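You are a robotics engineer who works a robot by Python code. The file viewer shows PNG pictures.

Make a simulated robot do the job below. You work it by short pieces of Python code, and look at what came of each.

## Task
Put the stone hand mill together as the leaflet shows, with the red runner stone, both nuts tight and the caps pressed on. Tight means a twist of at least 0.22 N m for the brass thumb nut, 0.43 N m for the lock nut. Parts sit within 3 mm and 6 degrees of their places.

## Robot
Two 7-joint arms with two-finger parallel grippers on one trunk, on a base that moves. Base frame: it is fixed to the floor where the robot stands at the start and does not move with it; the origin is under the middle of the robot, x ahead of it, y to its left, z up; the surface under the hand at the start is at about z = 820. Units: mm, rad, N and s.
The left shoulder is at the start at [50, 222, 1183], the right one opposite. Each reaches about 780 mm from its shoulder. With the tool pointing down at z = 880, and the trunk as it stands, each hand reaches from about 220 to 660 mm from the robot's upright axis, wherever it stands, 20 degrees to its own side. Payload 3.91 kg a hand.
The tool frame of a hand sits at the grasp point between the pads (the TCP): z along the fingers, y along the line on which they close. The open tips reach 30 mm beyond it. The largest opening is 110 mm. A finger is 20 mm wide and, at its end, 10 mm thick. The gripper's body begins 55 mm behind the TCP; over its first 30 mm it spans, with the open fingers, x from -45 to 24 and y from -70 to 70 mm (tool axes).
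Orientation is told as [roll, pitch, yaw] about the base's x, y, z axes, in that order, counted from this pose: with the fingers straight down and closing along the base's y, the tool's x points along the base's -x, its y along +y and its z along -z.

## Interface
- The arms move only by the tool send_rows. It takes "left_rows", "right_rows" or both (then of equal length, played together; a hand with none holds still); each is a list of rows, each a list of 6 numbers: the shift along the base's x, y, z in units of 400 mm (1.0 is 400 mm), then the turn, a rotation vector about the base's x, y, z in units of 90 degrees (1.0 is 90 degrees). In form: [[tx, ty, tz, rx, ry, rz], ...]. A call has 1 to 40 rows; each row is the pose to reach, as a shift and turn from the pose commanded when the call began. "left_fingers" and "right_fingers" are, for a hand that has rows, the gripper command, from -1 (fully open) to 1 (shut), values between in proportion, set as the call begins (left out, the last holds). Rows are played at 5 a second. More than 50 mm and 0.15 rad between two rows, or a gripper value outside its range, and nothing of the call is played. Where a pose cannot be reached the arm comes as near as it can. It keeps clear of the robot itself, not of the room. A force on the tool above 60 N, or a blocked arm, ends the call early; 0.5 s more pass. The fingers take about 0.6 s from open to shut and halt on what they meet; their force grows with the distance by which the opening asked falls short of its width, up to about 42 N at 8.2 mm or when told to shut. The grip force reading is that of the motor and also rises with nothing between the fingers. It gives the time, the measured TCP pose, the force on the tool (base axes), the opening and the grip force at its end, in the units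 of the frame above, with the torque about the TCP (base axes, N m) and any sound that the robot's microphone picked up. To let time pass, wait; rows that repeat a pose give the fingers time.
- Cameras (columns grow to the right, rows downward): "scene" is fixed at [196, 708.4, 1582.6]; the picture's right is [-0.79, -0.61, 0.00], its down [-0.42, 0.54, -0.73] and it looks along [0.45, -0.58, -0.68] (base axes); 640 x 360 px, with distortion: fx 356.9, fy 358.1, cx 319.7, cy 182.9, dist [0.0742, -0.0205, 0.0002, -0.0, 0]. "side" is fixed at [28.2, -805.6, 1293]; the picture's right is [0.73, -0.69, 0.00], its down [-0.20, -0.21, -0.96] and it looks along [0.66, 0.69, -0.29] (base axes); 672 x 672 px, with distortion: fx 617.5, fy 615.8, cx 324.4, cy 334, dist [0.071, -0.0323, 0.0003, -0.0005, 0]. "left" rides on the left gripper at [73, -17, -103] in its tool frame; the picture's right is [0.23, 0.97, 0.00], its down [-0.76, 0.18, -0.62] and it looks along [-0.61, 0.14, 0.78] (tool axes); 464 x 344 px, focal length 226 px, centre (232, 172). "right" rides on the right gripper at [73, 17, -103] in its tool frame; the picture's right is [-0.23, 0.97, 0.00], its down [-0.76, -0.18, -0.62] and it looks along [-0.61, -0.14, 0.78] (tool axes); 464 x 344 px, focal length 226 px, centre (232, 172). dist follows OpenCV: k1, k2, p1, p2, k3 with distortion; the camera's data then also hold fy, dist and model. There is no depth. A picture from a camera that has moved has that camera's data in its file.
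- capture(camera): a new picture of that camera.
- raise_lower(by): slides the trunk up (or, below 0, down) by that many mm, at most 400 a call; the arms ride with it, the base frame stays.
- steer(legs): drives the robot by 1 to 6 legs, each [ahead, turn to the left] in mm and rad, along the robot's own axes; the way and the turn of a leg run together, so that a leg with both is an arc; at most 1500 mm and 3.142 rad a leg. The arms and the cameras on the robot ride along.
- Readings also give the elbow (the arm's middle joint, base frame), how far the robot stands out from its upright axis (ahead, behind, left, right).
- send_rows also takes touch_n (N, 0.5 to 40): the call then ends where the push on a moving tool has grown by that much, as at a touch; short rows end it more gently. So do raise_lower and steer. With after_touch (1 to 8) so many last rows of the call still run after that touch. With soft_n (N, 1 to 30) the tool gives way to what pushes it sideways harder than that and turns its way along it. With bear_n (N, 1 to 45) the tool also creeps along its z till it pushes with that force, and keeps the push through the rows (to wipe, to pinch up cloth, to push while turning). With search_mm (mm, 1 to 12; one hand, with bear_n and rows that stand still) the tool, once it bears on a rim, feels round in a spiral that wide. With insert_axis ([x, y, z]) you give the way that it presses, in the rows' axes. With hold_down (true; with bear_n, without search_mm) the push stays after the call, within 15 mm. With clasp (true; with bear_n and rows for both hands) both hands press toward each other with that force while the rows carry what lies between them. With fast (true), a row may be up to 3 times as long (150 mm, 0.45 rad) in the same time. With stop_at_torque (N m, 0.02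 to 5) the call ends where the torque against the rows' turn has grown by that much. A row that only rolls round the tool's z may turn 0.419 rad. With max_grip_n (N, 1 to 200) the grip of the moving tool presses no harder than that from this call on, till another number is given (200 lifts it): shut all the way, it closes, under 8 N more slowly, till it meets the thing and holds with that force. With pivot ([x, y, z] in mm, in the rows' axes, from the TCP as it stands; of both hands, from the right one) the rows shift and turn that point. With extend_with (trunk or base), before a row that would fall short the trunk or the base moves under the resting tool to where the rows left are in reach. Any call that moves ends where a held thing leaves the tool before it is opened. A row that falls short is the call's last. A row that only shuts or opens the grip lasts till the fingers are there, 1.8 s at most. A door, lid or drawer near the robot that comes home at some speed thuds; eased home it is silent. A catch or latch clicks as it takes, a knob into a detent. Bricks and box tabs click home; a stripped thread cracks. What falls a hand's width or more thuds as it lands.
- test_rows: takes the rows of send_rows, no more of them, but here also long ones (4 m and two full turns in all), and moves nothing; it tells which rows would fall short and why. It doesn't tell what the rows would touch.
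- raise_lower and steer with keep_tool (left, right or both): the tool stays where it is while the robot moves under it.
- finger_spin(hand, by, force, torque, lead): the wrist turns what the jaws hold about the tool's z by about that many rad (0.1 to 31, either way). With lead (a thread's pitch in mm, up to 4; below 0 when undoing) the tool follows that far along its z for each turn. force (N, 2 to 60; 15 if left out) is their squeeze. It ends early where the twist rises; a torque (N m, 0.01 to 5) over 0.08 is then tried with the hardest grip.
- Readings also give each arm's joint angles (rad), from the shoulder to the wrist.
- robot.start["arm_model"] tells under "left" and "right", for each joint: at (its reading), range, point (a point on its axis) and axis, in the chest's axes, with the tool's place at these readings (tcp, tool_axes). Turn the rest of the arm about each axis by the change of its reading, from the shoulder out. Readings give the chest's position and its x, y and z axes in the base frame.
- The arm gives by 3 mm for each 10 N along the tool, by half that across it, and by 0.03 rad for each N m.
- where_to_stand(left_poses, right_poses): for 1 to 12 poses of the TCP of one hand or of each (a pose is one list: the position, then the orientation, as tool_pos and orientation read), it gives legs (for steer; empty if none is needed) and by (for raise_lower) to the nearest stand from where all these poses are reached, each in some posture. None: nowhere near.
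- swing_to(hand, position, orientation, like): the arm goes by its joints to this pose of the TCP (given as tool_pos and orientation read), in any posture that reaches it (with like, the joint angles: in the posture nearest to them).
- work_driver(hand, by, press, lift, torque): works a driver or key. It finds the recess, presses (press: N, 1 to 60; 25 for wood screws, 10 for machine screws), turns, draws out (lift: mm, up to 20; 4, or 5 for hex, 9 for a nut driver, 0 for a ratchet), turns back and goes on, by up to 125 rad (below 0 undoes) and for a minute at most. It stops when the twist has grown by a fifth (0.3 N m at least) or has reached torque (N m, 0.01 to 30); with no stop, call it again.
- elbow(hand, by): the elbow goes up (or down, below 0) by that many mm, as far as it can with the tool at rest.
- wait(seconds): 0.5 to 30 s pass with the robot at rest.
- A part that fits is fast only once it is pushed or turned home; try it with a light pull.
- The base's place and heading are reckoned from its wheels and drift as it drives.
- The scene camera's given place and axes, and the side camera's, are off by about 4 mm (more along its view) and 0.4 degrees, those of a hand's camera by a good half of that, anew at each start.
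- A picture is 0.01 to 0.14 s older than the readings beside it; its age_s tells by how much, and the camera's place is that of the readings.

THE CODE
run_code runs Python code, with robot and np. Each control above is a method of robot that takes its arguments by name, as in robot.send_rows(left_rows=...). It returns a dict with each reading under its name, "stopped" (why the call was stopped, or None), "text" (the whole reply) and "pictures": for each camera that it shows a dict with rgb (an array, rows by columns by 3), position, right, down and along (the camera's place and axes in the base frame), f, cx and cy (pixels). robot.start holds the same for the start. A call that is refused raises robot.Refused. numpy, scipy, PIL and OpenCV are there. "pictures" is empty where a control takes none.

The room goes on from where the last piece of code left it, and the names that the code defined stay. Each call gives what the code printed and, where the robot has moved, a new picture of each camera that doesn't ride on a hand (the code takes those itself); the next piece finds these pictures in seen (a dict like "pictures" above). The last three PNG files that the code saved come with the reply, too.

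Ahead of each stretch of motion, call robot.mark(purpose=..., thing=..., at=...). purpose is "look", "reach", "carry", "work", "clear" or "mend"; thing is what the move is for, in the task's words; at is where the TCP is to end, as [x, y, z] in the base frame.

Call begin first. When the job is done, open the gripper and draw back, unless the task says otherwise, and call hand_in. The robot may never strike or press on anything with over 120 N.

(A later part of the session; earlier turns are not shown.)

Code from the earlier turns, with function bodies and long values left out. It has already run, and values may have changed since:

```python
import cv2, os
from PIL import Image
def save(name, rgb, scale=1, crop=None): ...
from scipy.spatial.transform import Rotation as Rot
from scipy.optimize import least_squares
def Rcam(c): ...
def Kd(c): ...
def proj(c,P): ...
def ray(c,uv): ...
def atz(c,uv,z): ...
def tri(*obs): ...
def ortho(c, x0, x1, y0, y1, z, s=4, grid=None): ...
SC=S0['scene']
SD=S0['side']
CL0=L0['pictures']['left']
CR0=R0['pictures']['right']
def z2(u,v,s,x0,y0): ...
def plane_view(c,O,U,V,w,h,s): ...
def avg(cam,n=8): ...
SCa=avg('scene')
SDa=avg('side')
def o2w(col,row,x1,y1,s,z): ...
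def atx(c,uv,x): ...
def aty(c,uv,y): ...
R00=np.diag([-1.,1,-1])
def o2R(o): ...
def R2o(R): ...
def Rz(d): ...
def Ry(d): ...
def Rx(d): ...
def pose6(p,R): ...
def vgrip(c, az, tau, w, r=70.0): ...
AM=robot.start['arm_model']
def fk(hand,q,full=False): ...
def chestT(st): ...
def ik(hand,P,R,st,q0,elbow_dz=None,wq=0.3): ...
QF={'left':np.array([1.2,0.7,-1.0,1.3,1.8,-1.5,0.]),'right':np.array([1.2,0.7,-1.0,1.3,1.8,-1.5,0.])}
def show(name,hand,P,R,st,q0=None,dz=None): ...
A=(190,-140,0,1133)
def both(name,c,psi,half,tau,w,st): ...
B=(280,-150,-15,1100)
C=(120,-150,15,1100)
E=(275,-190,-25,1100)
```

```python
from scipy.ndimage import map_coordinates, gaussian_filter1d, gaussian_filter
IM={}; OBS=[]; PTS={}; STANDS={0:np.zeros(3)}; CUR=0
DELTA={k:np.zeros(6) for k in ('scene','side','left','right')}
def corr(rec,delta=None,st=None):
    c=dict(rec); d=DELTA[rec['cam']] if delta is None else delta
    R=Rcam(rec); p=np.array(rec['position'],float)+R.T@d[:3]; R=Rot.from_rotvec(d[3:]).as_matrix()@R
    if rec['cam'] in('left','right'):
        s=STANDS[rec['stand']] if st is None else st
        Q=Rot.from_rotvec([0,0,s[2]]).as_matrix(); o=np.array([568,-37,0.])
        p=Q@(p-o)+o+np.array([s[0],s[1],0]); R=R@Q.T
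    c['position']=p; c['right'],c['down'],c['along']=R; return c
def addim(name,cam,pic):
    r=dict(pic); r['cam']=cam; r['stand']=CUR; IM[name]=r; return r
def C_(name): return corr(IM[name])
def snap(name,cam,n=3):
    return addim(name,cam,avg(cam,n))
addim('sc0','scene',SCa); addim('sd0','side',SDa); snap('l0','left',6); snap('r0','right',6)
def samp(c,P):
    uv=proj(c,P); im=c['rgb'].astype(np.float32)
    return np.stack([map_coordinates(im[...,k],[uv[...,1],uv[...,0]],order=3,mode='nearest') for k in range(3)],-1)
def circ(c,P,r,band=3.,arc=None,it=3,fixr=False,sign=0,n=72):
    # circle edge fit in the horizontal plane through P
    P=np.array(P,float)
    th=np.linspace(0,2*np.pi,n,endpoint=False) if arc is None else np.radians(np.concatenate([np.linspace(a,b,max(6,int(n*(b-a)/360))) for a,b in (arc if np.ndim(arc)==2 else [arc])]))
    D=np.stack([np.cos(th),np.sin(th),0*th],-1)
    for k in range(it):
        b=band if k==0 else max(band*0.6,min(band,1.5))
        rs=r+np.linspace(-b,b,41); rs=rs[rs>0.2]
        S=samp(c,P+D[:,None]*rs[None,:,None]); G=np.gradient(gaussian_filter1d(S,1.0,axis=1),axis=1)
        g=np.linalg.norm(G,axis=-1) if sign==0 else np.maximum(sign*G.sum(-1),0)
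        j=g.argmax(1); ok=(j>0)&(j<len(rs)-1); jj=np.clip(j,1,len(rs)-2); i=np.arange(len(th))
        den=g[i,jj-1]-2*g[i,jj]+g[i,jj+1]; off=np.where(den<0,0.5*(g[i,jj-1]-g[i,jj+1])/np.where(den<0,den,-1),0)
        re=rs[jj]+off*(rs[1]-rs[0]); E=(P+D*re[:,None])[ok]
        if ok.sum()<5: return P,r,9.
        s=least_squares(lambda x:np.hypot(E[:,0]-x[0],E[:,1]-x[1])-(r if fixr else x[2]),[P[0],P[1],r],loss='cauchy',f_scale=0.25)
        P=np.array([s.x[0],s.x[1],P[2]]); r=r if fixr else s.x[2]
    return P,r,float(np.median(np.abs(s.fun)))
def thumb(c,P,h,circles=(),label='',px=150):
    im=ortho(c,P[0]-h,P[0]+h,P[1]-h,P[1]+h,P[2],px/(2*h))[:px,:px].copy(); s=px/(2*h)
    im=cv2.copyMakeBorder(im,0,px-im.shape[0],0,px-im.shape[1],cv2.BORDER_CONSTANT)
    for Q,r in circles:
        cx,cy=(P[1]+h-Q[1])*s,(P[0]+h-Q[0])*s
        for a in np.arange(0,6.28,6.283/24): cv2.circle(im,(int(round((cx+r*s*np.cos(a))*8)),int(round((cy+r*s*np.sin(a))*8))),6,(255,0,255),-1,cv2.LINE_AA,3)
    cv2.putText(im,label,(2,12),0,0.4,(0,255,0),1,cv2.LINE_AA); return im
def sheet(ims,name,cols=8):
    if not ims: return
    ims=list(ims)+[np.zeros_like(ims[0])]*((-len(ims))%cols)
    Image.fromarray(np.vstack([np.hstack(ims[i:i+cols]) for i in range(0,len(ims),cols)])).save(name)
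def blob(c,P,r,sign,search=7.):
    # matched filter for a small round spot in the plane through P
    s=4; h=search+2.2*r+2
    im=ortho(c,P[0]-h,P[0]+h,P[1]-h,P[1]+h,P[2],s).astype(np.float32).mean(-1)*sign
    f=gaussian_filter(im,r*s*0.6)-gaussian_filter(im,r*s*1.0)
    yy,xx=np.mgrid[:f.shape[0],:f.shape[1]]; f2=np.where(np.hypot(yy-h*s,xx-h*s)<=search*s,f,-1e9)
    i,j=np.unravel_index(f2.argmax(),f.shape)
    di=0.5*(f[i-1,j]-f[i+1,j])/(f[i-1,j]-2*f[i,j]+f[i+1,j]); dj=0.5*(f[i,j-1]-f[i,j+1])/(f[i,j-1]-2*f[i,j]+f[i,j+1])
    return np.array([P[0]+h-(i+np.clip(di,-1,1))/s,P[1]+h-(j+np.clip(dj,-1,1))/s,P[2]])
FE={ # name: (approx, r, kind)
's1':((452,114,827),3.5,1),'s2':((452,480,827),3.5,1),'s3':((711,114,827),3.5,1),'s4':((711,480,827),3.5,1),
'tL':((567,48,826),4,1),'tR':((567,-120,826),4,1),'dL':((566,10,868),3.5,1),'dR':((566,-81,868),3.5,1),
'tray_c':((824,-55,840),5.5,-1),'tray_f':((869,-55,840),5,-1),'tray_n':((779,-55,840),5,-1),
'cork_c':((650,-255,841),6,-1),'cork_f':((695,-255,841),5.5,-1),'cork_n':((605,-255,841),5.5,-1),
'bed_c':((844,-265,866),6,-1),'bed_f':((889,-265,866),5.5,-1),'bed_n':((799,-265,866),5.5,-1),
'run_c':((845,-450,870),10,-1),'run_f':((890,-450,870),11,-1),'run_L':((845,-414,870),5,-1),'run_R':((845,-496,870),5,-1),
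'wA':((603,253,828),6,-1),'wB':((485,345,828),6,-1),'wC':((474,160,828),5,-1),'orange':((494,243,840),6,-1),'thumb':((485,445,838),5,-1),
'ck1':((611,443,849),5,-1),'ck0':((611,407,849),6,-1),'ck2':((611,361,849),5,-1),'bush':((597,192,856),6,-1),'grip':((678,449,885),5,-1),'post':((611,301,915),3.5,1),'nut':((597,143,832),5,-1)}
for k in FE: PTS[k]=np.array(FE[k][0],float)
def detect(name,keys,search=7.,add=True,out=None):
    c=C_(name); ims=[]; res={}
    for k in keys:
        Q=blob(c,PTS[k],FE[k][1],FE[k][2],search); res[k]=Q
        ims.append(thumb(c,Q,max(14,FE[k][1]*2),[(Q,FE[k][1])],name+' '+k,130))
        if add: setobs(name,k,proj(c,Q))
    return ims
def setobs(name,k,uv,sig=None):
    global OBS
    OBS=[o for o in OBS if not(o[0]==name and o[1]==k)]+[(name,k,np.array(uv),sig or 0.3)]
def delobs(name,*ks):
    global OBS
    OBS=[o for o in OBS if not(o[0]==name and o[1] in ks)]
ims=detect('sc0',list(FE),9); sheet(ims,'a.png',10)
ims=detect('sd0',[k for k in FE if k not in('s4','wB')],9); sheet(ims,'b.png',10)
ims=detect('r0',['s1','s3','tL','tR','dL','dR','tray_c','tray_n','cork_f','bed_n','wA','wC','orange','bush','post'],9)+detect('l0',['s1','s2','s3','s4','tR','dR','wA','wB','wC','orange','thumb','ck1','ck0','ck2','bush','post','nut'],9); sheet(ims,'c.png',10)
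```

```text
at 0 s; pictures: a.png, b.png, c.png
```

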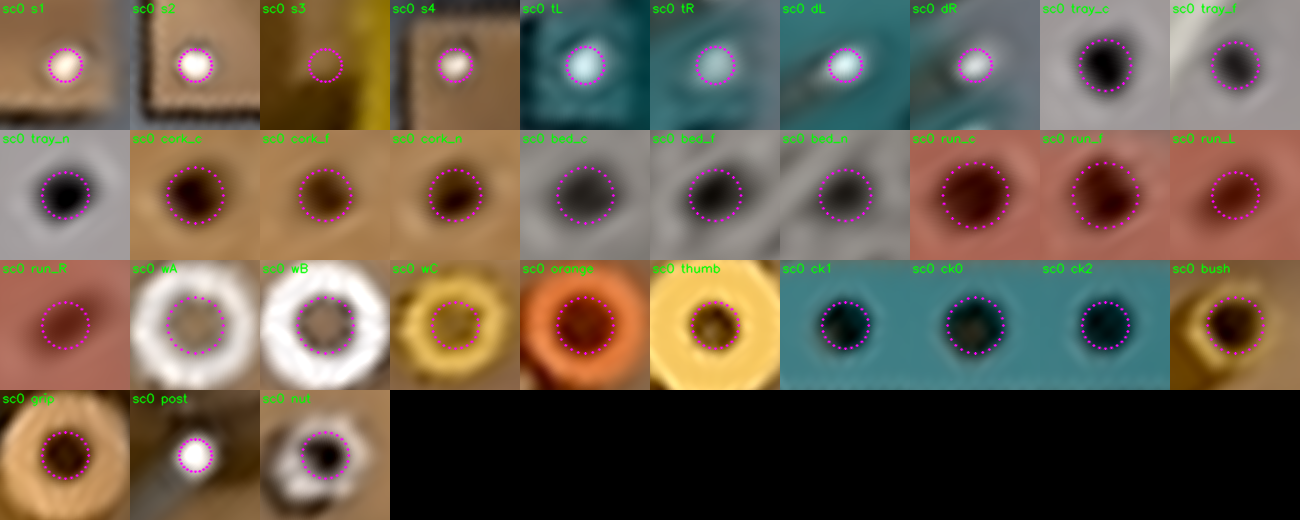

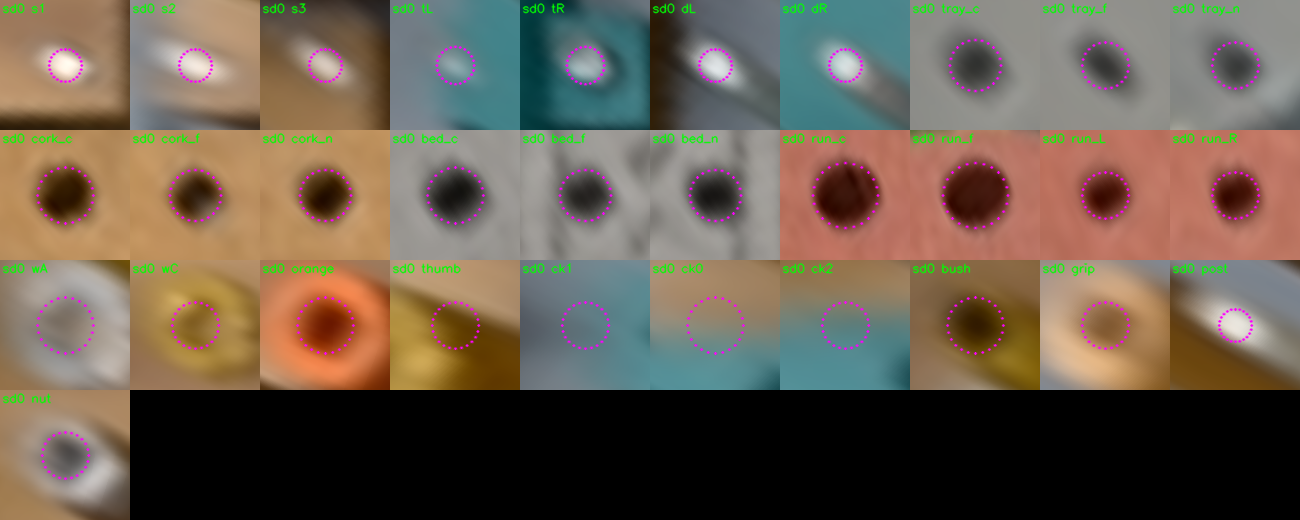

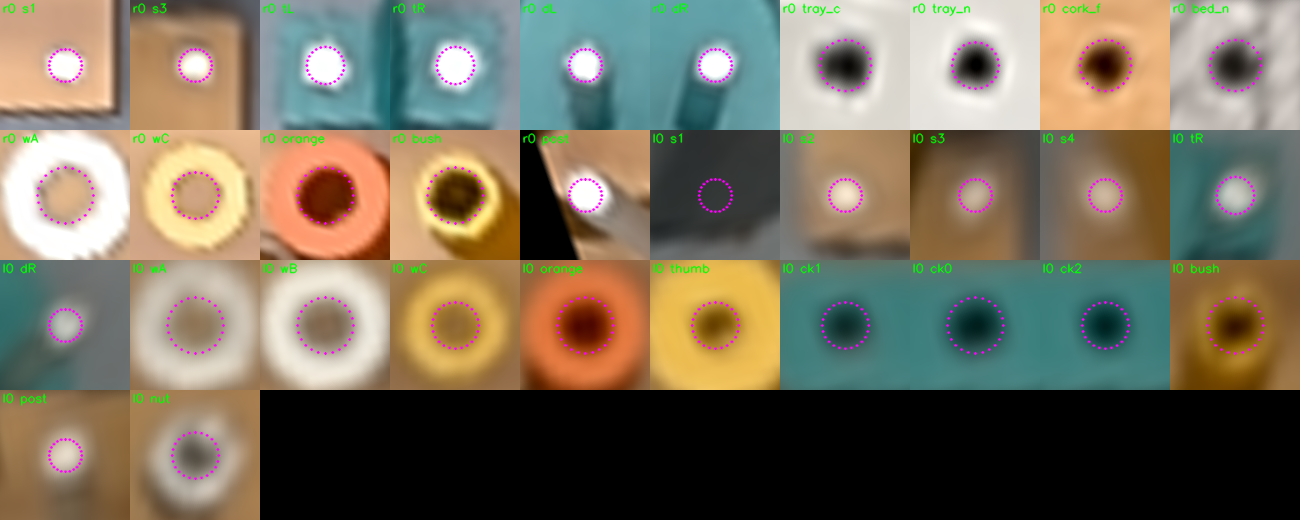

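```python
delobs('sc0','s3'); delobs('sd0','thumb','ck1','ck0','ck2','tL'); delobs('l0','s1')
from scipy.sparse import lil_matrix
PRIORS=[]  # extra residual functions of (pts)
STSIG={}
TOBS=[]   # (image, point in tool frame, uv)
def bundle(verbose=True):
    keys=sorted({o[1] for o in OBS}); cams=list(DELTA); sts=[s for s in STANDS if s!=0]
    x0=np.concatenate([DELTA[c] for c in cams]+[STANDS[s] for s in sts]+[PTS[k] for k in keys])
    P0={k:PTS[k].copy() for k in keys}
    byim={}
    for o in OBS: byim.setdefault(o[0],[]).append(o)
    def unpack(x):
        D={c:x[6*i:6*i+6] for i,c in enumerate(cams)}; n=24
        S={0:np.zeros(3)}; S.update({s:x[n+3*i:n+3*i+3] for i,s in enumerate(sts)}); n+=3*len(sts)
        return D,S,{k:x[n+3*i:n+3*i+3] for i,k in enumerate(keys)}
    def f(x):
        D,S,P=unpack(x); r=[]
        for nm,os_ in byim.items():
            rec=IM[nm]; c=corr(rec,D[rec['cam']],S[rec['stand']])
            r.append(((proj(c,np.array([P[o[1]] for o in os_]))-np.array([o[2] for o in os_]))/np.array([o[3] for o in os_])[:,None]).ravel())
        for nm,Pw,uv,sg in TOBS:
            rec=IM[nm]; r.append((proj(corr(rec,D[rec['cam']],np.zeros(3)),Pw)-uv)/sg)
        for c in cams:
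            k=1 if c in('scene','side') else 0.55
            r.append(D[c]/np.array([3*k,3*k,5*k,0.005*k,0.005*k,0.005*k]))
        for s in sts: r.append(S[s]/np.array([15,15,0.02]))
        for k in keys: r.append((P[k]-P0[k])/30)
        for g in PRIORS: r.append(np.atleast_1d(g(P)))
        return np.concatenate(r)
    s=least_squares(f,x0,loss='soft_l1',f_scale=2.,x_scale=np.concatenate([np.tile([1,1,1,.002,.002,.002],4),np.tile([1,1,.002],len(sts)),np.ones(3*len(keys))]),max_nfev=25)
    D,S,P=unpack(s.x)
    for c in cams: DELTA[c]=D[c].copy()
    for t in sts: STANDS[t]=S[t].copy()
    for k in keys: PTS[k]=P[k].copy()
    if verbose:
        for c in cams: print(c,DELTA[c][:3],np.degrees(DELTA[c][3:]))
        for t in sts: print('stand',t,STANDS[t][:2],np.degrees(STANDS[t][2]).round(3))
        for nm,os_ in byim.items():
            e=np.array([proj(C_(nm),PTS[o[1]])-o[2] for o in os_]); n=np.linalg.norm(e,axis=1)
            print(nm,len(os_),'rms %.2f'%np.sqrt((n**2).mean()),[(o[1],round(float(v),1)) for o,v in zip(os_,n) if v>0.8])
    return s
PRIORS.append(lambda P:(np.array([P['s1'][2]-P['s2'][2],P['s1'][2]-P['s3'][2],P['s1'][2]-P['s4'][2],P['tL'][2]-P['tR'][2],P['dL'][2]-P['dR'][2]]))/0.2)
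PRIORS.append(lambda P:np.array([P[a+'_c'][2]-P[a+b][2] for a in('tray','cork','bed') for b in('_f','_n')]+[P['run_c'][2]-P['run'+b][2] for b in('_f','_L','_R')])/0.2)
bundle()
for k in PTS: print(k,PTS[k].round(1))
```

```text
scene [-0.93 -0.23  3.39] [ 0.15 -0.23 -0.04]
side [0.1  1.38 0.22] [-0.12 -0.13 -0.27]
left [ 0.31 -0.33 -3.86] [-0.07  0.01  0.25]
right [0.43 0.45 1.81] [0.17 0.09 0.04]
sc0 32 rms 0.12 []
sd0 26 rms 0.13 []
r0 15 rms 0.14 []
l0 16 rms 0.08 []
s1 [452.8 113.6 829.9]
s2 [453.  478.9 830. ]
s3 [706.7 112.6 829.9]
s4 [707.4 478.  829.9]
tL [568.1  48.4 828.5]
tR [ 567.2 -121.   828.5]
dL [567.8   8.5 866.2]
dR [567.7 -81.4 866.1]
tray_c [822.1 -57.  839.9]
tray_f [867.4 -57.1 839.9]
tray_n [777.3 -57.  839.9]
cork_c [ 647.5 -256.7  840.9]
cork_f [ 692.4 -256.6  841. ]
cork_n [ 602.3 -256.7  840.9]
bed_c [ 841.8 -266.8  864.9]
bed_f [ 887.5 -266.1  864.9]
bed_n [ 797.1 -267.   864.9]
run_c [ 841.  -451.2  869.1]
run_f [ 886.6 -451.6  869.1]
run_L [ 841.6 -415.6  869.1]
run_R [ 841.  -497.5  869.1]
wA [602.4 249.7 831.4]
wB [484.4 342.4 831.4]
wC [474.2 157.8 831.3]
orange [493.1 241.6 843.6]
thumb [478.4 448.8 845.8]
ck1 [608.5 435.8 849. ]
ck0 [609.9 400.1 848. ]
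ck2 [610.7 354.  847.2]
bush [597.3 191.6 857.9]
grip [678.4 448.  887.4]
post [610.7 300.7 916.8]
nut [590.7 141.4 837.3]
at 0 s; pictures: none, as the robot has not moved
```

```python
def fitring(names,P,r,band=3,arcs=None,fixxy=False):
    # circle (x,y,z,r) from edges in several pictures
    P=np.array(P,float); rays=[]
    for it in range(3):
        rays=[]
        for i,nm in enumerate(names):
            c=C_(nm); arc=None if arcs is None else arcs[i]
            th=np.linspace(0,2*np.pi,90,endpoint=False) if arc is None else np.radians(np.concatenate([np.linspace(a,b,max(8,int((b-a)/4))) for a,b in (arc if np.ndim(arc)==2 else [arc])]))
            D=np.stack([np.cos(th),np.sin(th),0*th],-1); b=band if it==0 else band*0.7
            rs=r+np.linspace(-b,b,61); S=samp(c,P+D[:,None]*rs[None,:,None]); g=np.linalg.norm(np.gradient(gaussian_filter1d(S,1.5,axis=1),axis=1),axis=-1)
            j=g.argmax(1); ok=(j>0)&(j<60); E=(P+D*rs[j][:,None])[ok]
            rays.append((c['position'],E-c['position']))
        def f(x):
            cx,cy=(P[0],P[1]) if fixxy else x[:2]; out=[]
            for o,v in rays:
                Q=o+v*((x[2]-o[2])/v[:,2])[:,None]; out.append(np.hypot(Q[:,0]-cx,Q[:,1]-cy)-x[3])
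            return np.concatenate(out+[0.01*(x[:3]-P)])
        s=least_squares(f,[*P,r],loss='cauchy',f_scale=0.3); P=s.x[:3].copy(); r=s.x[3]
    return P,r,np.median(np.abs(s.fun))
print('cork top',fitring(['sc0','sd0'],PTS['cork_c'],70))
print('bed top',fitring(['sc0','sd0'],PTS['bed_c'],70))
print('run top',fitring(['sc0','sd0'],PTS['run_c'],70))
print('base top',fitring(['sc0','sd0','r0'],(567.7,-36.4,840),68))
print('base bot',fitring(['sc0','sd0','r0'],(567.7,-36.4,822),75,arcs=[(110,190),(160,255),(120,240)]))
def vprofile(nm,P,r,az,z0,z1):
    c=C_(nm); zs=np.arange(z0,z1,0.25); out=0
    for a in np.radians(np.linspace(az-15,az+15,11)):
        out=out+samp(c,np.stack([P[0]+r*np.cos(a)+0*zs,P[1]+r*np.sin(a)+0*zs,zs],-1))/11
    g=np.linalg.norm(np.gradient(out,axis=0),axis=-1)
    return [(float(zs[i]),round(float(g[i]),1)) for i in range(1,len(zs)-1) if g[i]>g[i-1] and g[i]>=g[i+1] and g[i]>0.8]
for k,r in (('cork_c',70),('bed_c',70),('run_c',70),('tray_c',100)):
    P=PTS[k]; az=np.degrees(np.arctan2(-805-P[1],28-P[0])); print(k,vprofile('sd0',P,r,az,815,880))
print('spindle',vprofile('sd0',(567.7,-36.4),0.01,0,900,985))
print(tri((C_('sd0'),z2(318,57,6,185,355)),(C_('sc0'),z2(687,583,8,290,75)),(C_('r0'),proj(CR0,(641.5,-44,840)))))
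print('tray rim',fitring(['sc0','sd0','r0'],(822,-57,860),99,band=4,arcs=[(150,340),(0,360),(130,230)]))
c=C_('sd0'); im=cv2.resize(c['rgb'][355:505,185:430],None,fx=6,fy=6,interpolation=cv2.INTER_CUBIC)
def ring(P,r,n=90): a=np.linspace(0,2*np.pi,n); return np.array(P)+r*np.stack([np.cos(a),np.sin(a),0*a],-1)
def dots(im,c,Ps,s,x0,y0,col=(255,0,255),rad=1):
    for u,v in proj(c,np.array(Ps).reshape(-1,3)): cv2.circle(im,(int(round(((u-x0+.5)*s-.5)*8)),int(round(((v-y0+.5)*s-.5)*8))),int(rad*8),col,-1,cv2.LINE_AA,3)
dots(im,c,ring((822.1,-57,860),100),6,185,355); dots(im,c,ring((822.1,-57,836),100),6,185,355,(0,255,0)); dots(im,c,ring((822.1,-57,840),97),6,185,355,(255,255,0))
Image.fromarray(im).save('a.png')
Image.fromarray(ortho(C_('r0'),700,860,-170,60,860,5,10)).save('b.png')
```

```text
cork top (array([ 647.69, -256.52,  840.87]), np.float64(70.07018167604505), np.float64(0.2844701912640488))
bed top (array([ 841.86, -267.06,  864.97]), np.float64(69.97946752559027), np.float64(0.4142425035040702))
run top (array([ 841.96, -451.55,  868.75]), np.float64(69.9946348722138), np.float64(0.4791060064552113))
base top (array([567.89, -36.58, 838.77]), np.float64(67.84132112399563), np.float64(0.3525991917802145))
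base bot (array([568.26, -36.49, 820.95]), np.float64(75.00252946845161), np.float64(0.28235748232898317))
cork_c [(816.5, 3.5), (822.5, 4.8), (836.5, 7.9), (841.0, 15.9), (843.75, 1.7), (876.75, 6.3)]
bed_c [(816.25, 2.6), (819.5, 3.5), (823.0, 4.3), (837.0, 7.0), (855.5, 0.8), (861.25, 0.9), (864.75, 14.7), (867.75, 1.8), (873.75, 1.4), (877.75, 1.6)]
run_c [(821.25, 3.6), (822.25, 3.6), (823.25, 3.7), (837.0, 8.6), (869.0, 14.8), (875.75, 3.4), (879.0, 3.8)]
tray_c [(815.5, 2.1), (821.25, 4.9), (837.0, 9.0), (857.5, 0.8), (861.25, 13.7), (864.0, 3.8)]
spindle [(925.5, 22.9), (928.0, 2.2), (932.0, 21.0), (934.75, 13.6), (941.0, 5.8), (944.25, 3.3), (950.5, 14.3), (954.0, 17.1), (956.5, 21.9), (958.25, 7.4), (960.5, 18.2), (966.25, 4.7), (968.5, 4.9), (980.5, 0.8), (983.25, 4.7)]
(array([568.29, -36.44, 958.93]), [array([ 0. , -0.1]), array([-0. ,  0.1]), array([-0.1, -0. ])])
tray rim (array([822.22, -57.06, 861.18]), np.float64(100.35199956958483), np.float64(0.528322852543269))
at 0 s; pictures: a.png, b.png
```

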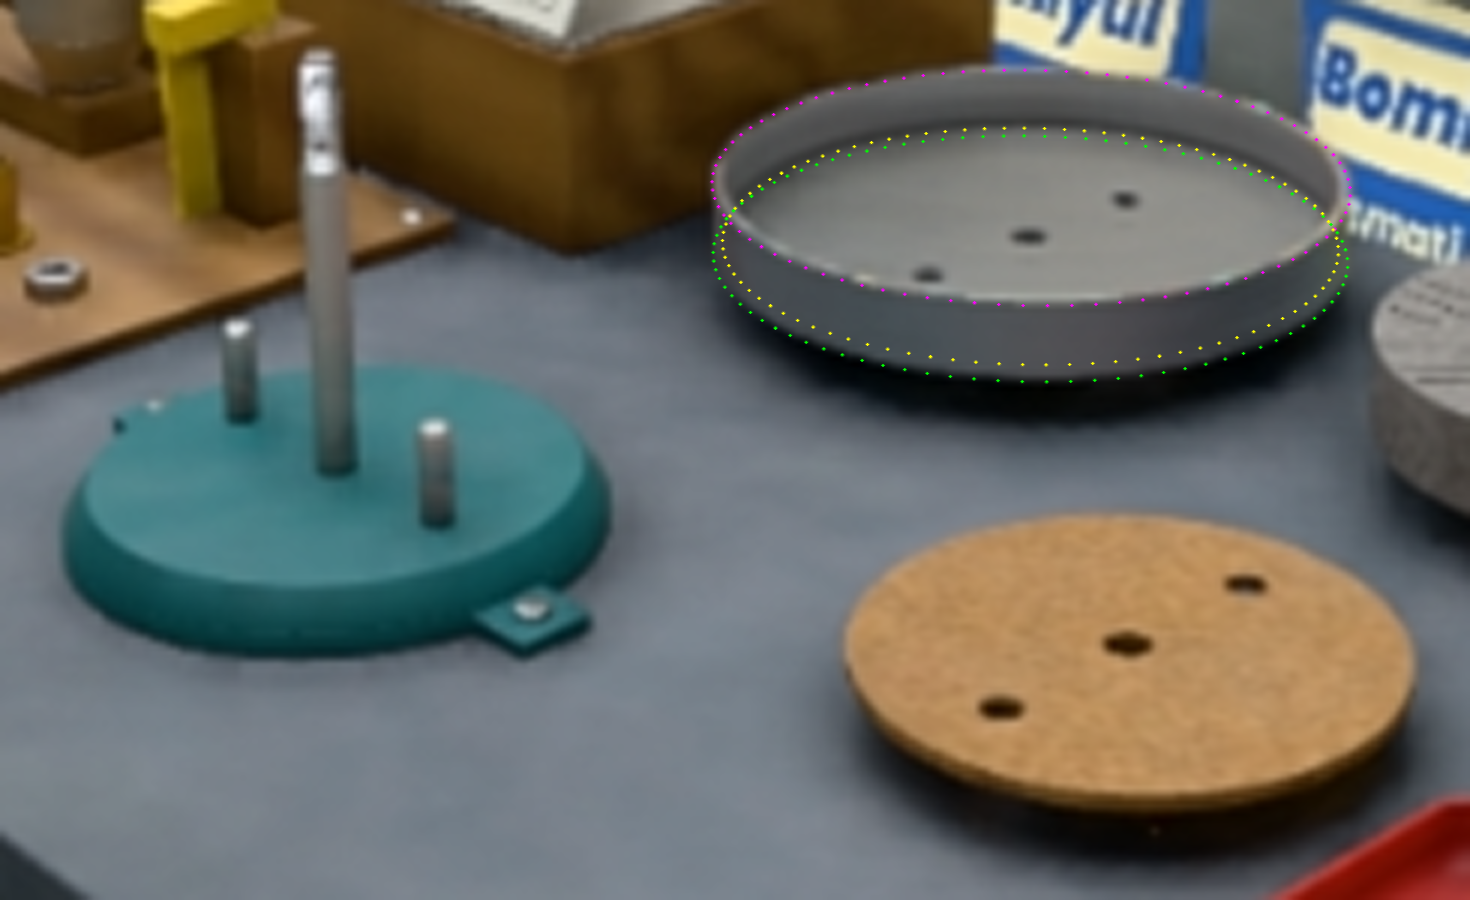

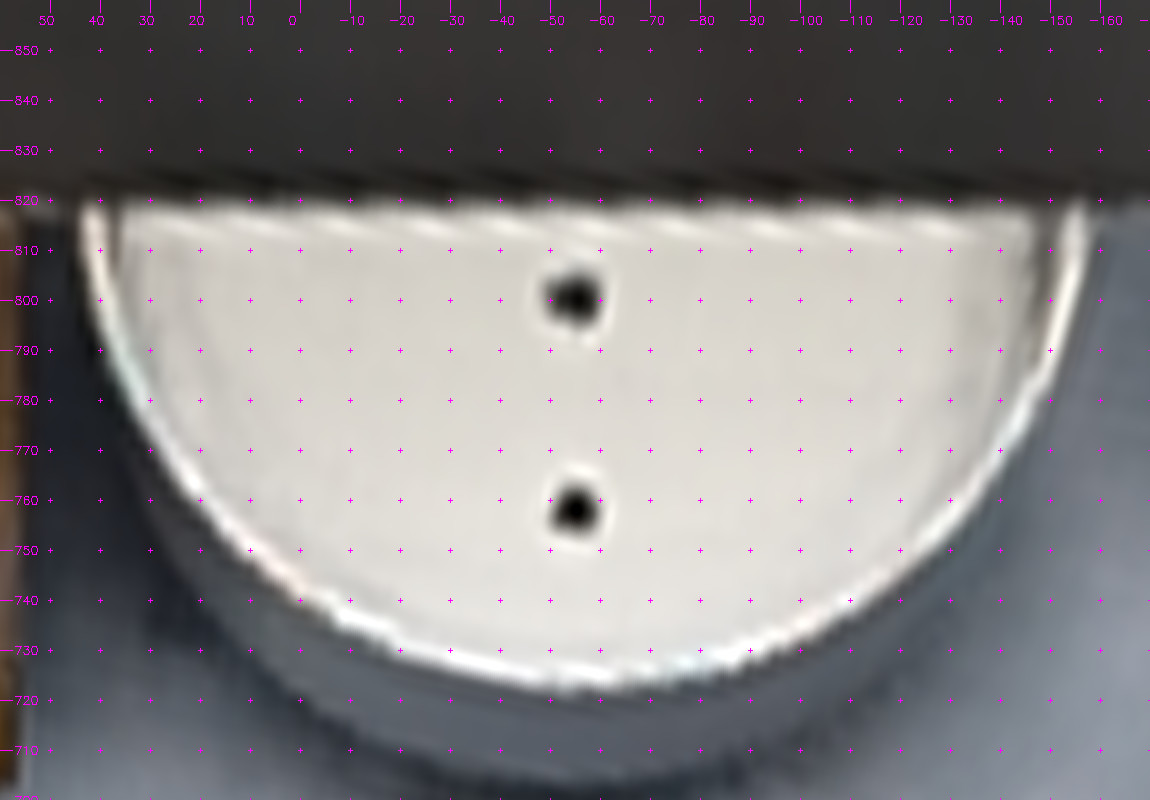

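```python
MILL=np.array([568.1,-36.5]); 
def line_y(c1,uv1,c2,uv2):
    A=[];b=[]
    for c,uv in((c1,uv1),(c2,uv2)):
        v=ray(c,uv); n=np.array([v[2],-v[0]]); A.append(n); b.append(n@c['position'][[0,2]])
    return np.linalg.solve(np.array(A),np.array(b))
print('shelf edge (x,z)',line_y(C_('sc0'),(60,152),C_('sd0'),(600,374)),line_y(C_('sc0'),(60,152),C_('sd0'),(600,222)),line_y(C_('sc0'),(100,242),C_('sd0'),(600,374)))
ST={}
def upd(r):
    for k,v in r.items():
        if k not in('pictures','text'): ST[k]=v
    return r
upd(robot.start)
def meas(h): return np.array(ST[h+'_tool_pos'],float),o2R(ST[h+'_orientation'])
def S_(): 
    s=STANDS[CUR]; return Rot.from_rotvec([0,0,s[2]]).as_matrix(),np.array([568,-37,0.]),np.array([s[0],s[1],0])
def w2r(P,R=None):
    Q,o,t=S_(); p=Q.T@(np.array(P,float)-o-t)+o
    return p if R is None else (p,Q.T@R)
def r2w(P,R=None):
    Q,o,t=S_(); p=Q@(np.array(P,float)-o)+o+t
    return p if R is None else (p,Q@R)
def wpose(h): return r2w(*meas(h))
def mkrows(wps,starts,v=200.,w=0.6,blend=0.5):
    # wps: {hand:[(P,R[,v])...]} in the reckoned frame; returns rows relative to starts
    hs=list(wps); n=len(wps[hs[0]]); T=[0.]
    X={h:[np.zeros(6)] for h in hs}
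    for i in range(n):
        d=0
        for h in hs:
            P,R=wps[h][i][:2]; vv=wps[h][i][2] if len(wps[h][i])>2 else v
            x=np.r_[np.array(P)-starts[h][0],Rot.from_matrix(R@starts[h][1].T).as_rotvec()]
            pr=X[h][-1]; ang=(Rot.from_rotvec(x[3:])*Rot.from_rotvec(pr[3:]).inv()).magnitude()
            d=max(d,np.linalg.norm(x[:3]-pr[:3])/vv,ang/w); X[h].append(x)
        T.append(T[-1]+max(d,1e-3))
    N=max(1,int(np.ceil((T[-1]+blend)/0.2-1e-6))); ts=np.arange(1,N+1)*(T[-1]+blend)/N
    out={}
    for h in hs:
        A=np.array(X[h]); rows=[]
        for t in ts:
            tt=np.linspace(t-blend,t,21); x=np.array([np.interp(tt,T,A[:,k]).mean() for k in range(6)])
            rows.append([float(a) for a in np.r_[x[:3]/400,x[3:]/(np.pi/2)]])
        out[h]=rows
    return out
def brief(r,hs=('left','right')):
    if r.get('stopped'): print('STOPPED:',r['stopped'])
    for h in hs:
        if h+'_tool_pos' in r:
            P,R=wpose(h); print(f"{h}: W{P.round(2)} rpy{np.degrees(R2o(R)).round(2)} F{r[h+'_ft_force']} T{r[h+'_ft_torque']} open {r[h+'_opening']} gf {r[h+'_gripper_force']} q{np.round(r[h+'_joint angles'],2)} el{np.round(r[h+'_elbow'])}")
    known=('t:','left_','right_','trunk','robot x','stands out','chest')
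    for l in r['text'].split('\n'):
        if l and (not l.startswith(known) or 'mean' in l): print('  |',l)
    print('t',r.get('t'),'base',r.get('robot x, y, heading'),'chest',r.get('chest position'))
def go(left=None,right=None,lf=None,rf=None,v=200.,w=0.6,blend=0.5,test=False,quiet=False,starts=None,**kw):
    wps={h:[w2r(p[0],p[1])+tuple(p[2:]) for p in l] for h,l in(('left',left),('right',right)) if l}
    rows=mkrows(wps,starts or {h:meas(h) for h in wps},v,w,blend); a={h+'_rows':rows[h] for h in rows}
    if test:
        r=robot.test_rows(**a); print(len(list(rows.values())[0]),'rows:',r['text']); return r
    if lf is not None: a['left_fingers']=float(lf)
    if rf is not None: a['right_fingers']=float(rf)
    r=upd(robot.send_rows(**a,**kw))
    if not quiet: brief(r,list(wps))
    return r
def fcmd(wd): return float(np.clip(1-2*wd/110.,-1,1))
def mark(p,t,at): robot.mark(purpose=p,thing=t,at=[float(x) for x in w2r(at)])
def stnow():
    x,y,hd=ST['robot x, y, heading']; c=ST['chest position']; return (c[0],c[1],np.degrees(hd),c[2])
def swingsim(hand,q1,st,q0=None):
    q0=np.array(ST[hand+'_joint angles']) if q0 is None else q0; c,Rc=chestT(st)
    for t in np.linspace(0,1,7):
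        p,r,pts=fk(hand,q0+(q1-q0)*t,True); print('   tip',(Rc@(p+r[:,2]*30)+c).round(0),'wrist',(Rc@pts[5]+c).round(0),'elbow',(Rc@pts[3]+c).round(0))
A=(165,-120,0,1183)
RLOOK=Ry(-38)@R00
ql=show('look pre','left',(640,207,1130),RLOOK,A,dz=-30); swingsim('left',ql,A)
Pc,Rc_=vgrip((647.6,-256.6,950),305,10,60); qr=show('cork hover','right',Pc,Rc_,A,dz=-30); swingsim('right',qr,A)
show('tray pick','left',(724,-57,875),Rz(90)@R00,A,dz=-60);show('tray pick','left',(724,-57,875),Rz(-90)@R00,A,dz=-60);show('tray above','left',(568,62,1010),R00,A,dz=-40)
```

```text
shelf edge (x,z) [1713.18  672.98] [ 843.34 1194.07] [ 813.52 1003.28]
look pre    left   q=[ 1.19  1.22 -0.77  2.05  1.2  -1.52  0.7 ] err=0.0 0.0 elbow=[ 327.  377. 1153.]
   tip [ 450.  166. 1172.] wrist [ 450.  166. 1392.] elbow [ 238.  354. 1341.]
   tip [ 489.   71. 1224.] wrist [ 444.  220. 1380.] elbow [ 214.  376. 1301.]
   tip [ 548.   66. 1341.] wrist [ 444.  259. 1357.] elbow [ 208.  391. 1257.]
   tip [ 618.  154. 1409.] wrist [ 454.  277. 1329.] elbow [ 219.  399. 1214.]
   tip [ 685.  245. 1358.] wrist [ 474.  274. 1303.] elbow [ 245.  399. 1179.]
   tip [ 711.  255. 1227.] wrist [ 499.  249. 1286.] elbow [ 283.  392. 1158.]
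   tip [ 658.  207. 1106.] wrist [ 523.  207. 1280.] elbow [ 327.  377. 1153.]
cork hover  right  q=[ 1.44  0.62 -1.4   1.26  1.61 -1.62 -1.55] err=0.0 0.0 elbow=[ 466. -500. 1152.]
   tip [ 617. -153. 1123.] wrist [ 618. -153. 1343.] elbow [ 497. -402. 1261.]
   tip [ 594.  -33. 1165.] wrist [ 643. -182. 1319.] elbow [ 497. -419. 1242.]
   tip [ 658.    6. 1275.] wrist [ 665. -213. 1292.] elbow [ 495. -436. 1223.]
   tip [ 799.  -64. 1310.] wrist [ 684. -245. 1263.] elbow [ 491. -453. 1204.]
   tip [ 895. -186. 1202.] wrist [ 698. -279. 1231.] elbow [ 485. -469. 1186.]
   tip [ 849. -279. 1034.] wrist [ 707. -313. 1198.] elbow [ 477. -485. 1168.]
   tip [ 690. -316.  948.] wrist [ 711. -348. 1165.] elbow [ 466. -500. 1152.]
tray pick   left   q=[ 1.37  0.14 -1.63  0.88  1.47 -1.38  2.33] err=0.0 0.0 elbow=[ 506.  123. 1122.]
tray pick   left   q=[ 1.37  0.14 -1.63  0.89  1.47 -1.38 -0.81] err=0.0 0.0 elbow=[ 506.  124. 1122.]
tray above  left   q=[ 1.35  0.82 -1.25  1.98  1.5  -1.78  1.12] err=0.0 0.0 elbow=[ 428.  308. 1143.]
at 0 s; pictures: none, as the robot has not moved
```

```python
x,y,hd=ST['robot x, y, heading']
d=np.array([165-x,-120-y]); a=np.arctan2(d[1],d[0])
robot.mark(purpose='reach',thing='flour tray',at=[450,166,1202])
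r=upd(robot.steer(legs=[[0,float(a-hd)],[float(np.linalg.norm(d)),0],[0,float(-a)]]))
CUR=1; STANDS[1]=np.zeros(3)
brief(r); print(r['text'])
snap('l1','left'); snap('r1','right')
save('a.png',np.rot90(IM['l1']['rgb'],2).copy(),2); save('b.png',np.rot90(IM['r1']['rgb'],2).copy(),2)
```

```text
left: W[ 456.   163.3 1201.6] rpy[-0.11  0.06 -0.74] F[-0.6, -0.9, -0.1] T[0.04, 0.02, 0.01] open 109.9 gf 0.0 q[-0.04  2.09  0.61  2.12 -0.83  1.7  -2.36] el[ 245.  355. 1341.]
right: W[ 620.6 -157.1 1152.9] rpy[ 0.06 -0.06 -0.74] F[-0.1, 0.2, -1.1] T[0.0, 0.01, 0.01] open 110.1 gf 0.1 q[ 1.83  0.27 -1.4   1.4  -1.35  1.84 -1.95] el[ 494. -404. 1260.]
t 5.1 base [169.8, -124.3, -0.012] chest [167.8, -118.8, 1182.6]
t: 5.1
left_tool_pos: [456.0, 163.3, 1201.6]
left_orientation: [-0.002, 0.001, -0.013]
left_ft_force: [-0.6, -0.9, -0.1]
left_ft_torque: [0.04, 0.02, 0.01]
left_opening: 109.9
left_gripper_force: 0.0
left_joint angles: [-0.044, 2.094, 0.611, 2.121, -0.833, 1.702, -2.361]
left_elbow: [245.1, 355.4, 1340.9]
right_tool_pos: [620.6, -157.1, 1152.9]
right_orientation: [0.001, -0.001, -0.013]
right_ft_force: [-0.1, 0.2, -1.1]
right_ft_torque: [0.0, 0.01, 0.01]
right_opening: 110.1
right_gripper_force: 0.1
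right_joint angles: [1.831, 0.269, -1.4, 1.405, -1.354, 1.845, -1.953]
right_elbow: [494.5, -404.0, 1260.4]
trunk travel left (down, up): [-425.0, 57.0]
robot x, y, heading: [169.8, -124.3, -0.012]
stands out: [498.0, 293.0, 548.0, 347.0]
chest position: [167.8, -118.8, 1182.6]
chest axes: [[0.9999, -0.0117, -0.0001], [0.0117, 0.9999, 0.0003], [0.0001, -0.0003, 1.0]]
at 5 s; pictures: scene, side, a.png, b.png
```

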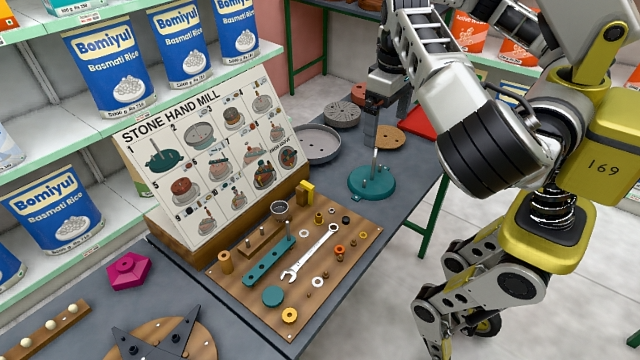

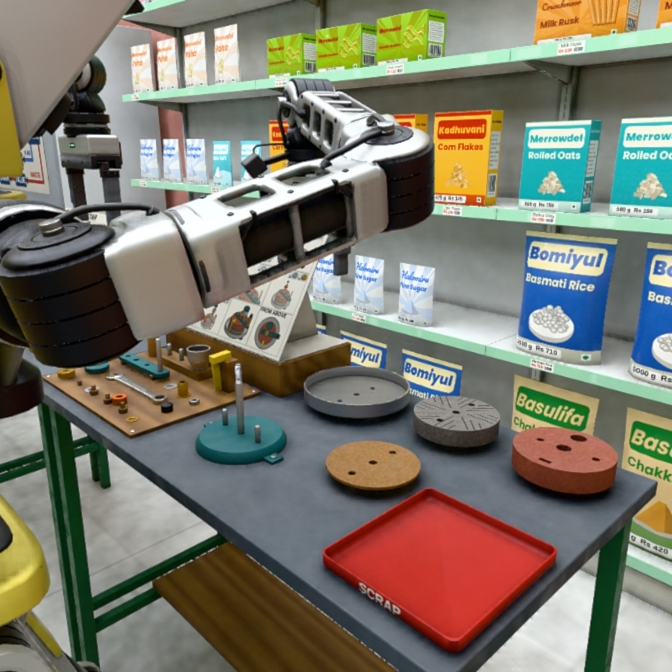

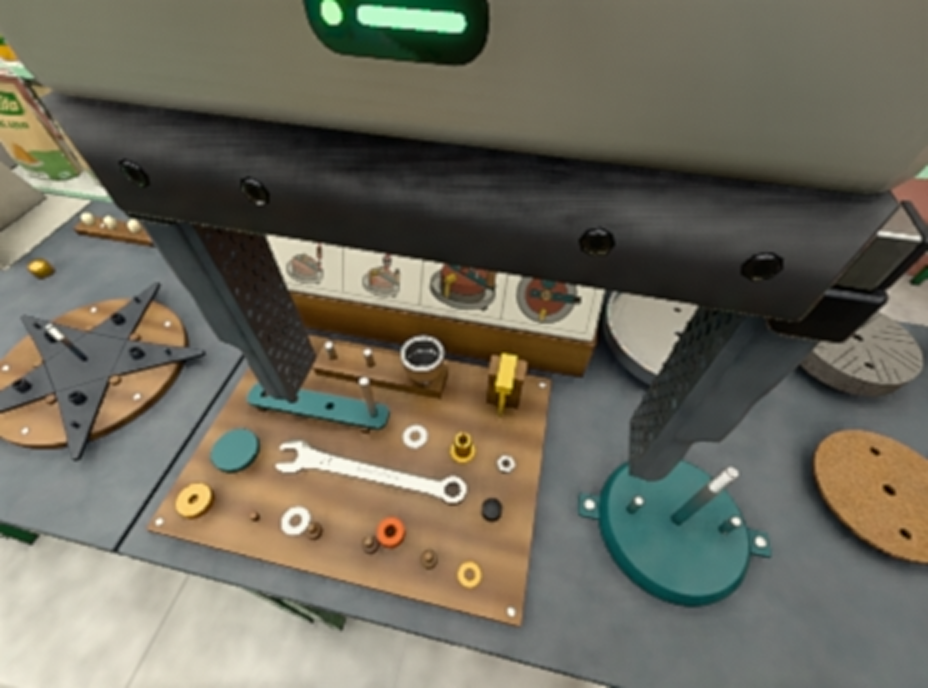

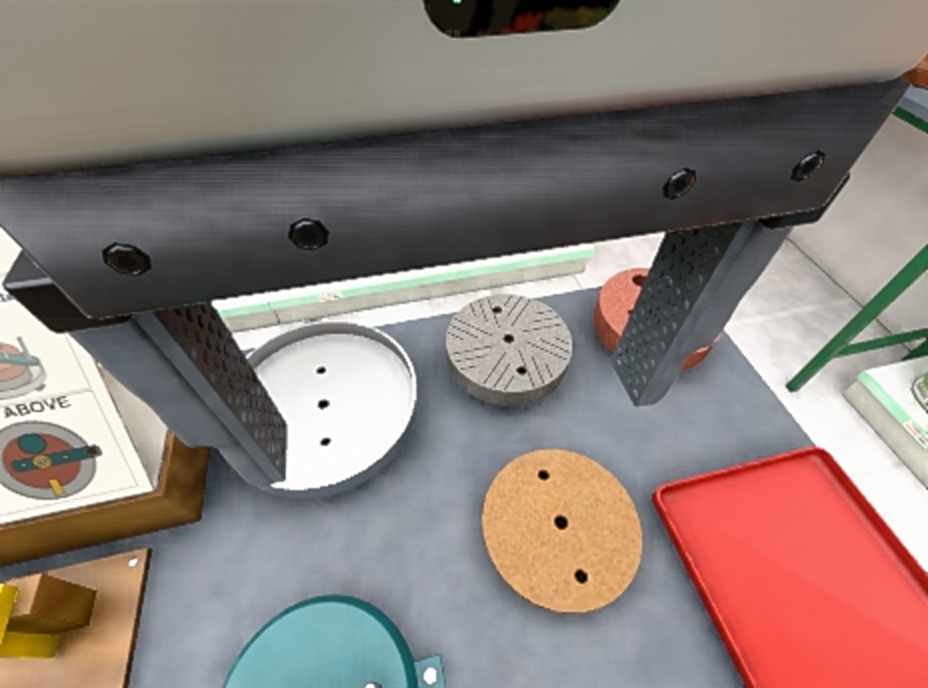

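```python
FE['sp']=((568.2,-36.5,959),4.5,1); PTS['sp']=np.array(FE['sp'][0])
ims=detect('l1',['s1','s2','s3','tL','tR','dL','dR','cork_c','cork_f','cork_n','wA','wB','wC','orange','thumb','ck2','bush','post','nut'],8)+detect('r1',['s3','tR','tray_c','tray_f','tray_n','cork_c','cork_f','cork_n','bed_c','bed_f','bed_n'],8); sheet(ims,'a.png',10)
bundle()
def swing(h,P,R,dz=-30,q0=None):
    p,r_=w2r(P,R); q,e,a,el=ik(h,p,r_,stnow(),QF[h] if q0 is None else q0,dz)
    r=upd(robot.swing_to(hand=h,position=[float(v) for v in p],orientation=[float(v) for v in R2o(r_)],like=[float(v) for v in q])); print('like',q); brief(r,[h]); return r
Pc,Rc_=vgrip((647.6,-256.6,950),305,10,60)
mark('reach','cork pad',Pc); swing('right',Pc,Rc_)
PL=np.array([745,207,1112.])
mark('look','leaflet',PL); swing('left',np.array([690,207,1122.]),RLOOK)
snap('r2','right'); snap('l2','left',6)
save('b.png',np.rot90(IM['l2']['rgb'],2).copy(),3); save('c.png',np.rot90(IM['r2']['rgb'],2).copy(),2)
```

```text
scene [0.21 0.66 3.6 ] [ 0.08 -0.16 -0.1 ]
side [-0.64  0.66 -2.13] [-0.11 -0.2  -0.25]
left [-0.11  0.04 -2.96] [-0.07  0.01  0.28]
right [0.61 0.34 1.58] [0.23 0.12 0.07]
stand 1 [-3.83 -0.95] -0.189
sc0 32 rms 0.12 []
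sd0 26 rms 0.16 []
r0 15 rms 0.20 []
l0 16 rms 0.14 []
l1 19 rms 0.16 []
r1 11 rms 0.18 []
like [ 1.44  0.59 -1.4   1.23  1.61 -1.62 -1.56]
right: W[ 694.04 -321.28  978.7 ] rpy[  0.23 -10.03 125.06] F[1.2, 0.0, -0.4] T[0.0, 0.03, -0.03] open 110.1 gf 0.0 q[ 1.48  0.6  -1.47  1.23  1.66 -1.6  -1.57] el[ 470. -500. 1160.]
t 10.1 base [169.8, -124.2, -0.01] chest [167.3, -118.8, 1181.1]
like [ 1.28  1.12 -0.89  1.86  1.15 -1.48  0.64]
left: W[ 688.98  207.84 1121.4 ] rpy[ -0.17 -38.27  -0.02] F[-1.2, 0.0, -0.5] T[0.01, 0.01, -0.01] open 109.9 gf 0.0 q[ 1.23  1.11 -0.84  1.87  1.13 -1.49  0.63] el[ 365.  361. 1147.]
t 14.8 base [169.8, -124.2, -0.01] chest [167.3, -118.7, 1181.3]
at 15 s; pictures: scene, side, a.png, b.png, c.png
```

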